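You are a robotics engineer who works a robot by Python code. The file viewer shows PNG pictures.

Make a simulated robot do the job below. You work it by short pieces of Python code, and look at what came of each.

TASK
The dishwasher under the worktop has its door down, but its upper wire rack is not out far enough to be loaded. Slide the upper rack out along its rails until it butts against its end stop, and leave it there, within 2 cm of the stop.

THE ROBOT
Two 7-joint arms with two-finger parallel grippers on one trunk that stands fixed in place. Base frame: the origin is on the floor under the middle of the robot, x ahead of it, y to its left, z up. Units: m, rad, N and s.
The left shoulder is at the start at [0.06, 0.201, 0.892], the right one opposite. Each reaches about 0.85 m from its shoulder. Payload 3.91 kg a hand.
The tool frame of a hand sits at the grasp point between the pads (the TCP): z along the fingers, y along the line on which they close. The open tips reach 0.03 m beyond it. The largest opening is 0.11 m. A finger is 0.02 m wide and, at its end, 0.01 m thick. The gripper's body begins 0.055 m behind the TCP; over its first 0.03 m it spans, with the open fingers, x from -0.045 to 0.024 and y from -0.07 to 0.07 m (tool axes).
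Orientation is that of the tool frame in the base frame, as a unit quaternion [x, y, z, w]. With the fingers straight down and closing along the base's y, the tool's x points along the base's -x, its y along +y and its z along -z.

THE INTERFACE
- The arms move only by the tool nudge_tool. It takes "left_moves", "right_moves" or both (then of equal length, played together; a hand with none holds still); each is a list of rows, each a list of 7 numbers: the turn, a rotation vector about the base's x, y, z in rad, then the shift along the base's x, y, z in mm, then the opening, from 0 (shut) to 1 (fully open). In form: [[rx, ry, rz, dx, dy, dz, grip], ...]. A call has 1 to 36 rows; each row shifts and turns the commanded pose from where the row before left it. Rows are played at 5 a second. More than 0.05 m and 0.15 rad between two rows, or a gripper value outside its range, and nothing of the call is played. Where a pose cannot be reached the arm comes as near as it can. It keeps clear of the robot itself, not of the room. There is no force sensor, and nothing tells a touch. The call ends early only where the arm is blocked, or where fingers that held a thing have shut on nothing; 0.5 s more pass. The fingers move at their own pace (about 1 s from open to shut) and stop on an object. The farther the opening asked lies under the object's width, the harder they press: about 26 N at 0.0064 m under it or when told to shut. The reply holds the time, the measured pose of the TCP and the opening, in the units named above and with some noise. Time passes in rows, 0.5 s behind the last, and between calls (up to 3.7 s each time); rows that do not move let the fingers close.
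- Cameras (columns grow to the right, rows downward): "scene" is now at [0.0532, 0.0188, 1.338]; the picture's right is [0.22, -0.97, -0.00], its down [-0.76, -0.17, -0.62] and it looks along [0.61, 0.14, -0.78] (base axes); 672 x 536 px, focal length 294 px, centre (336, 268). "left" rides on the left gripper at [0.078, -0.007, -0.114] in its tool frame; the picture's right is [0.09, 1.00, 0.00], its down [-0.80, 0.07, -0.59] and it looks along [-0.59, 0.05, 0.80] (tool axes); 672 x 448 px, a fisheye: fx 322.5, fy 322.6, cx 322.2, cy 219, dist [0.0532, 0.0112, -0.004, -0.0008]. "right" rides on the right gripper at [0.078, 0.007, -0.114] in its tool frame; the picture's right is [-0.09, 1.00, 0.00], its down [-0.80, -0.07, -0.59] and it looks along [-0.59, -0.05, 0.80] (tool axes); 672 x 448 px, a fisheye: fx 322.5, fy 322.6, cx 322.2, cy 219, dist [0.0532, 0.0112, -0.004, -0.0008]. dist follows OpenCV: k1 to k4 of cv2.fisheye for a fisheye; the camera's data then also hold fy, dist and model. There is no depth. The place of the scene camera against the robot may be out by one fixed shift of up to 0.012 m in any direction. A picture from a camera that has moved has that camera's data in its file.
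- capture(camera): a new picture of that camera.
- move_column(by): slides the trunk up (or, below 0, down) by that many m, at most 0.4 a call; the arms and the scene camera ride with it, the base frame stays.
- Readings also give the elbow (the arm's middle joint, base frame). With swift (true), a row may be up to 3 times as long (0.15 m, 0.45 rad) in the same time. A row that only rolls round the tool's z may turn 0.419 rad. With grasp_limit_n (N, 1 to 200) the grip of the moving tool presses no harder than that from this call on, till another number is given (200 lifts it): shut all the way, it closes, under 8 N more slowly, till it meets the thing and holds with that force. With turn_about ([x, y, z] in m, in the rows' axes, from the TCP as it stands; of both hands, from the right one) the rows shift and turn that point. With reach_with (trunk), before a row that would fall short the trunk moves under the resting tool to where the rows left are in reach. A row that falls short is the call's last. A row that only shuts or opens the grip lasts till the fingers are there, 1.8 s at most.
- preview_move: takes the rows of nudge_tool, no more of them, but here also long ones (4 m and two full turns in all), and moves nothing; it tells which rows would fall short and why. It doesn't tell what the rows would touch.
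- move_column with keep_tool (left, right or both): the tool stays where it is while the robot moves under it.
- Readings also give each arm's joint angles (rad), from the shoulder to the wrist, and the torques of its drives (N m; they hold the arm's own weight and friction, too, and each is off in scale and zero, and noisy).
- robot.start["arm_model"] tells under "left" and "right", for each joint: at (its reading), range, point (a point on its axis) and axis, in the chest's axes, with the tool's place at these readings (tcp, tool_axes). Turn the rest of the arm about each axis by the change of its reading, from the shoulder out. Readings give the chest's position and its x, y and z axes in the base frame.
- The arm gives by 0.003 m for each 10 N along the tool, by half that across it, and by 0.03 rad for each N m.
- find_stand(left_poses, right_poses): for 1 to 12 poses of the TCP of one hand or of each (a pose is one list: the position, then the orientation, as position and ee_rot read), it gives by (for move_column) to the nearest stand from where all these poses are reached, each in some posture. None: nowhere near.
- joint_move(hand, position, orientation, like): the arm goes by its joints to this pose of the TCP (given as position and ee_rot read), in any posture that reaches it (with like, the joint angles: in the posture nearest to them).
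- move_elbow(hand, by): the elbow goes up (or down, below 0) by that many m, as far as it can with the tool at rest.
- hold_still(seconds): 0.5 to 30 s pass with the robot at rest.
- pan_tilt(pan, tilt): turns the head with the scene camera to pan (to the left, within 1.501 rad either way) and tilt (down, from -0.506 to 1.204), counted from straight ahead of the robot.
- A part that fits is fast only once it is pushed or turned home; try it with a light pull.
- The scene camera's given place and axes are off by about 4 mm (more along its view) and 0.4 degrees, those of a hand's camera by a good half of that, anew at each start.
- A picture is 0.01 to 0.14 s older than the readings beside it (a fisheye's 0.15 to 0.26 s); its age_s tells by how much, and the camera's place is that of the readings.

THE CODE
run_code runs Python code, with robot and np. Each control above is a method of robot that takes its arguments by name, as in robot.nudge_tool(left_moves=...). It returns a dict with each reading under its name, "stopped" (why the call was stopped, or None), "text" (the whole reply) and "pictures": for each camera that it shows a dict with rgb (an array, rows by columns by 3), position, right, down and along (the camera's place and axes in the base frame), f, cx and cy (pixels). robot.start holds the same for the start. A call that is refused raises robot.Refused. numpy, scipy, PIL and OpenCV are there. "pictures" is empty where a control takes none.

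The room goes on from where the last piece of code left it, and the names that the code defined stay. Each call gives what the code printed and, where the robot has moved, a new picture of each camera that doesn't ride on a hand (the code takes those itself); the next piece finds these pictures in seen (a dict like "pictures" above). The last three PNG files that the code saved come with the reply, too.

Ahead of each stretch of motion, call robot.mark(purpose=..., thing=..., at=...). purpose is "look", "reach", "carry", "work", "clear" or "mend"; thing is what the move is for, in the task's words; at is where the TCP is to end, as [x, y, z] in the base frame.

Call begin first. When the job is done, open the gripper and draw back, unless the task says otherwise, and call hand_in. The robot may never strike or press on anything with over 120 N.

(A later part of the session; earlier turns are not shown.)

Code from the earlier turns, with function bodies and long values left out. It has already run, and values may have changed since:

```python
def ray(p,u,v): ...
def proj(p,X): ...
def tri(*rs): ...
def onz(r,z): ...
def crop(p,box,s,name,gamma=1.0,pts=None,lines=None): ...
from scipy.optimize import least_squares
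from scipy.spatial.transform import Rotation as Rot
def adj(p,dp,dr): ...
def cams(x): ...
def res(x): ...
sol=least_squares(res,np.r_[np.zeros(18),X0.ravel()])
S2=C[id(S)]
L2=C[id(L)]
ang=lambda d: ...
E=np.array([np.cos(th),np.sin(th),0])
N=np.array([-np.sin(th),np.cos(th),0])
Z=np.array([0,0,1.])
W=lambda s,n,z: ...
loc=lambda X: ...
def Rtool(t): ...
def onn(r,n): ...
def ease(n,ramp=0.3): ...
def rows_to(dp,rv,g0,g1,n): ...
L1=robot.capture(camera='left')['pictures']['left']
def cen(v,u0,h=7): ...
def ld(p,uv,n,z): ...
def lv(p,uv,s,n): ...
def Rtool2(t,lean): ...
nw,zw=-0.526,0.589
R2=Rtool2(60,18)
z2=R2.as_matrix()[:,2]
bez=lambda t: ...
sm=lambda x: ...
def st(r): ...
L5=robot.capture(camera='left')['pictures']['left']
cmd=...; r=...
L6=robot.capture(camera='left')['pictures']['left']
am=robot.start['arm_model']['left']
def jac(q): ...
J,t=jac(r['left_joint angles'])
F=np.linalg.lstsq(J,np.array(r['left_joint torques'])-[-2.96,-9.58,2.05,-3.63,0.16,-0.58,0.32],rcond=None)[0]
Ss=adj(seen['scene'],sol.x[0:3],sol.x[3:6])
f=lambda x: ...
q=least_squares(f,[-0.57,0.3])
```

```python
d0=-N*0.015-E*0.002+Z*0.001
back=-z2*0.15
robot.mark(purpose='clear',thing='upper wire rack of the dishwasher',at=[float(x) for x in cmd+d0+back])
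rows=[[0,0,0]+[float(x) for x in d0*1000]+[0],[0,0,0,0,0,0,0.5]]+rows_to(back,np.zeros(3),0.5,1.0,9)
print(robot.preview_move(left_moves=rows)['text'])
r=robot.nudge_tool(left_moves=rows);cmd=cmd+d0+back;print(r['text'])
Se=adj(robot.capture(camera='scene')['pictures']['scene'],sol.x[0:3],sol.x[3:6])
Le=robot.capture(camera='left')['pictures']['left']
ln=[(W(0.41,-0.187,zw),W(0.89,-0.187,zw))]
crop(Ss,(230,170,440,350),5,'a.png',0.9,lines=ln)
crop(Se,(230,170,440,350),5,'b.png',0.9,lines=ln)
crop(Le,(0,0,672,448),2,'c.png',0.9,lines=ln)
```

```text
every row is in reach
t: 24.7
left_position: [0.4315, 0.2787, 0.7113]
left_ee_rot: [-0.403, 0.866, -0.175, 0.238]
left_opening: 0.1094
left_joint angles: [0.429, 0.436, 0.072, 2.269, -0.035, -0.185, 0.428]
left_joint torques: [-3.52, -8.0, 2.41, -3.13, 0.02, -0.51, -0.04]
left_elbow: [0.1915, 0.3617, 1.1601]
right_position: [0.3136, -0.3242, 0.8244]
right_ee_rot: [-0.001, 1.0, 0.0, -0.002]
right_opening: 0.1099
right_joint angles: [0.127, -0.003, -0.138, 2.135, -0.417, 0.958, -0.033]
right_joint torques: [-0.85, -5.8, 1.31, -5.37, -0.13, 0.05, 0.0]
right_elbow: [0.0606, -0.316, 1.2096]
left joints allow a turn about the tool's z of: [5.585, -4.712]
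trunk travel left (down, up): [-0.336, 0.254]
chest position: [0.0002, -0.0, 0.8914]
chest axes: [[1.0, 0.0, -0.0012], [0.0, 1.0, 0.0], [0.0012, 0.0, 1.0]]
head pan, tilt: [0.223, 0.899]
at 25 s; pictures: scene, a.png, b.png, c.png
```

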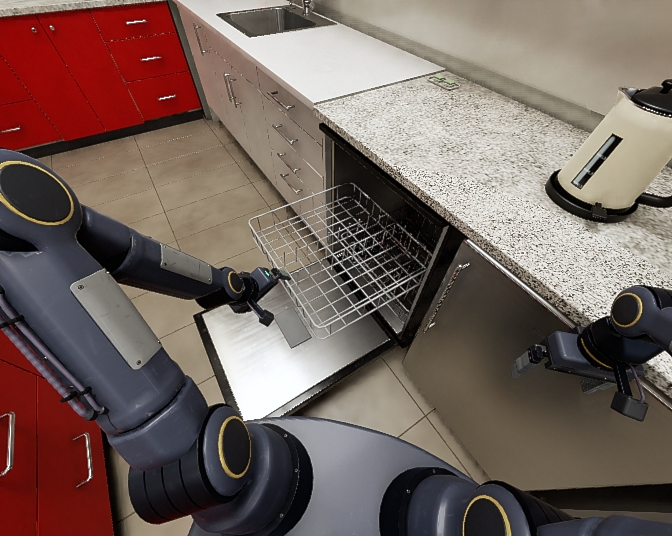

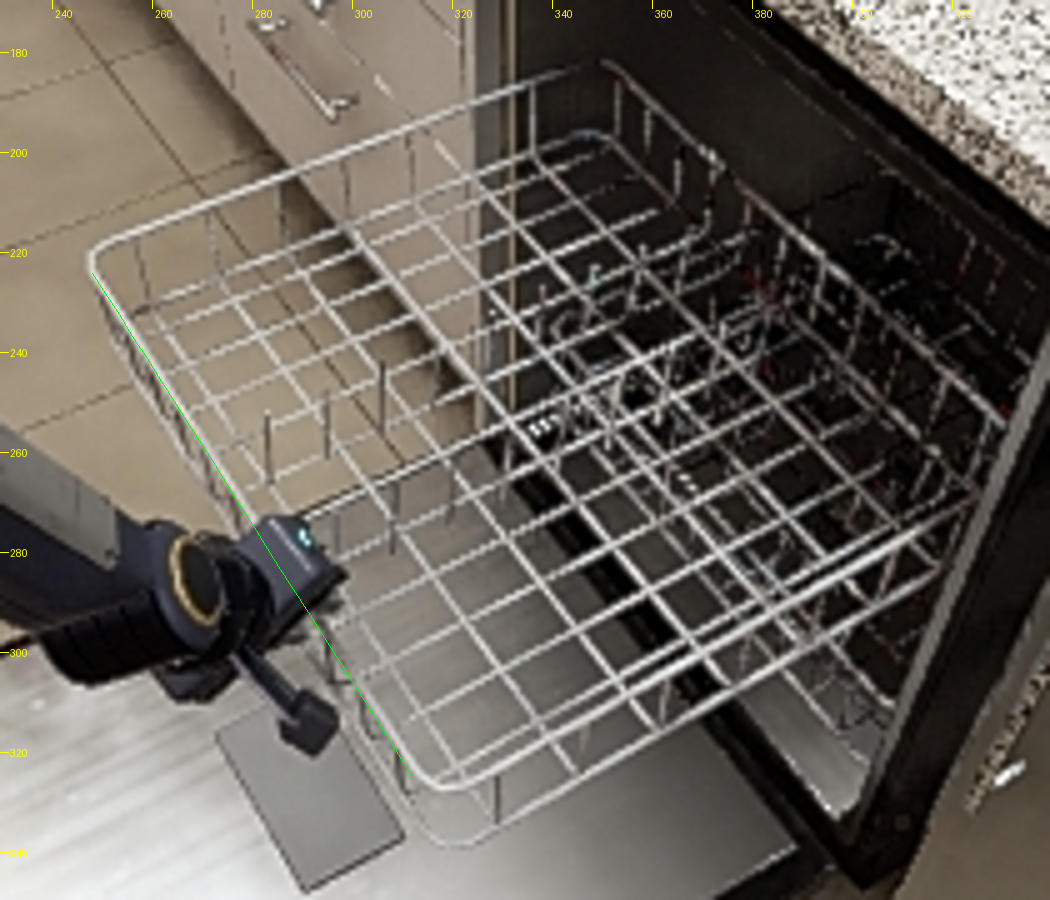

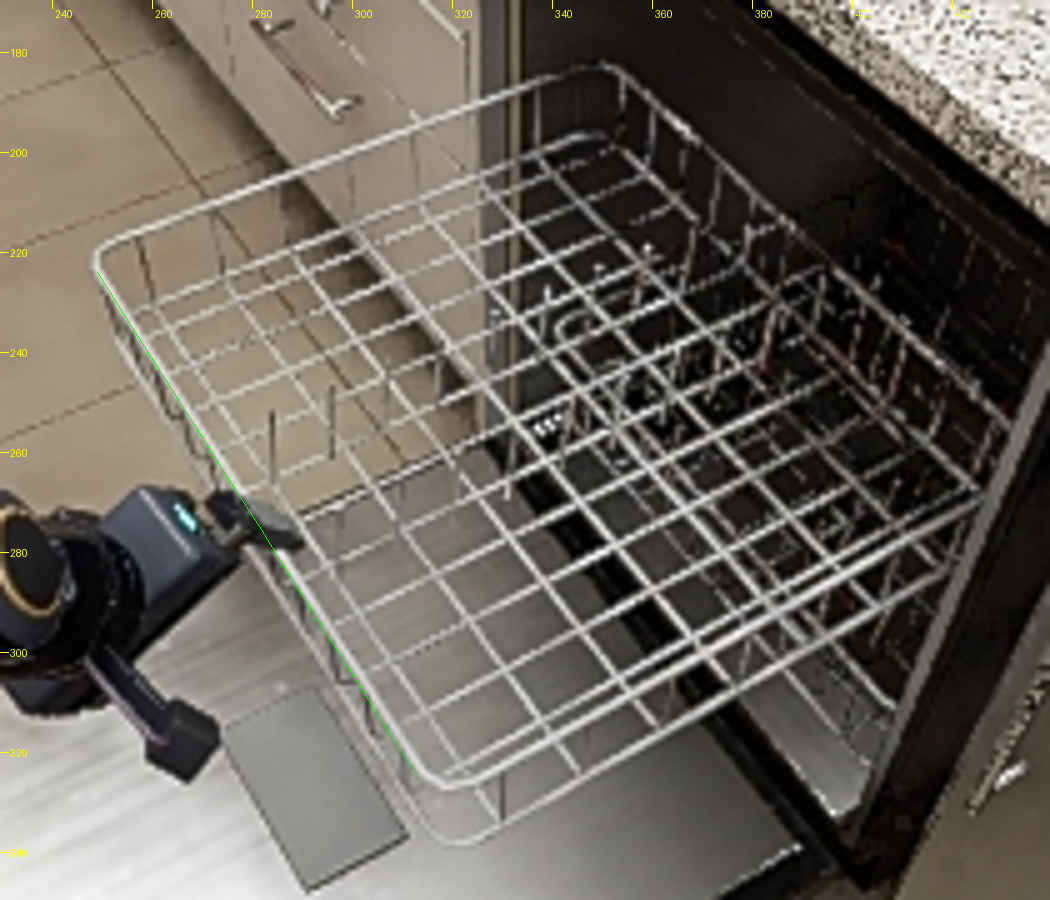

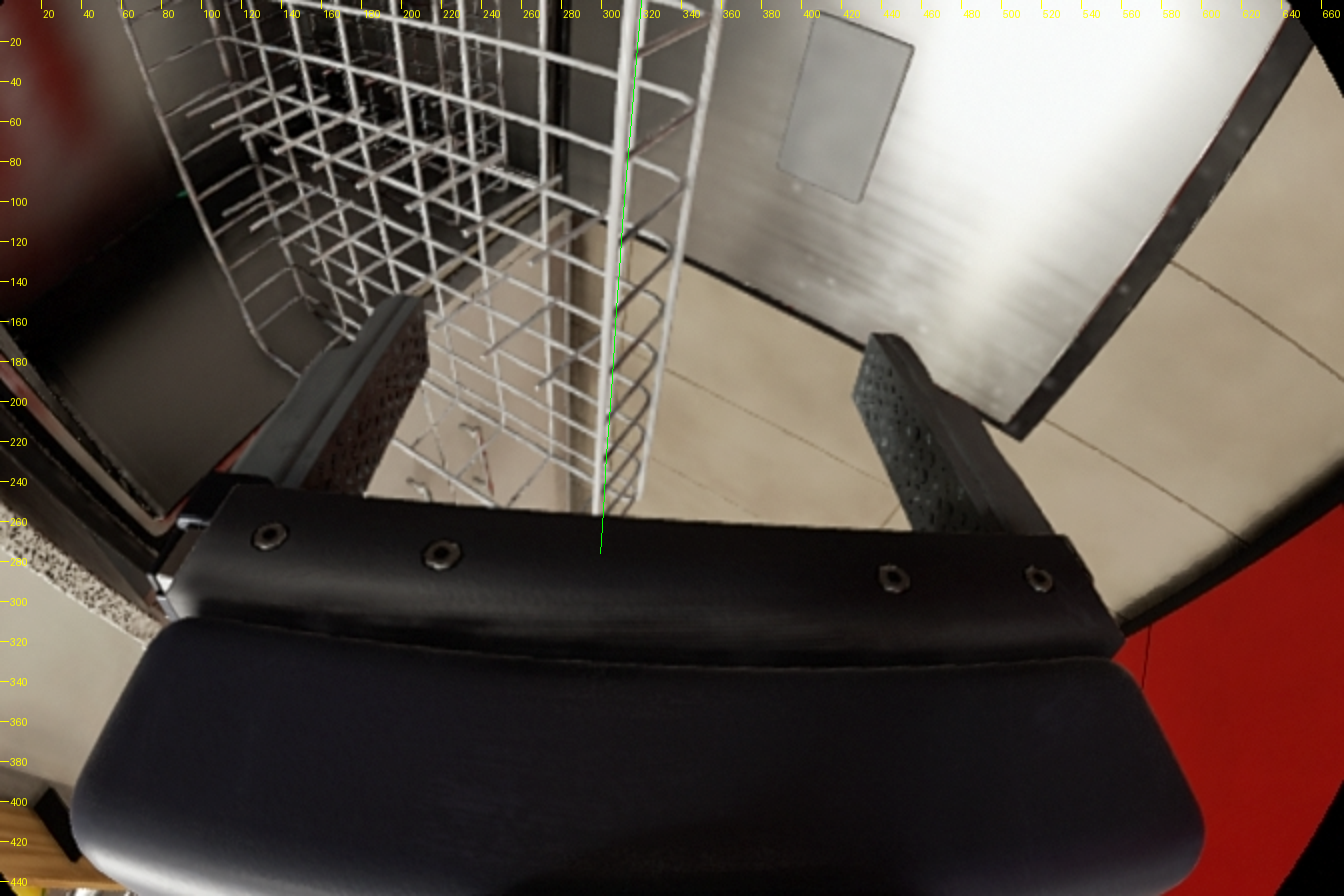

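Request:
hand_in()

```text
Handed in.
```

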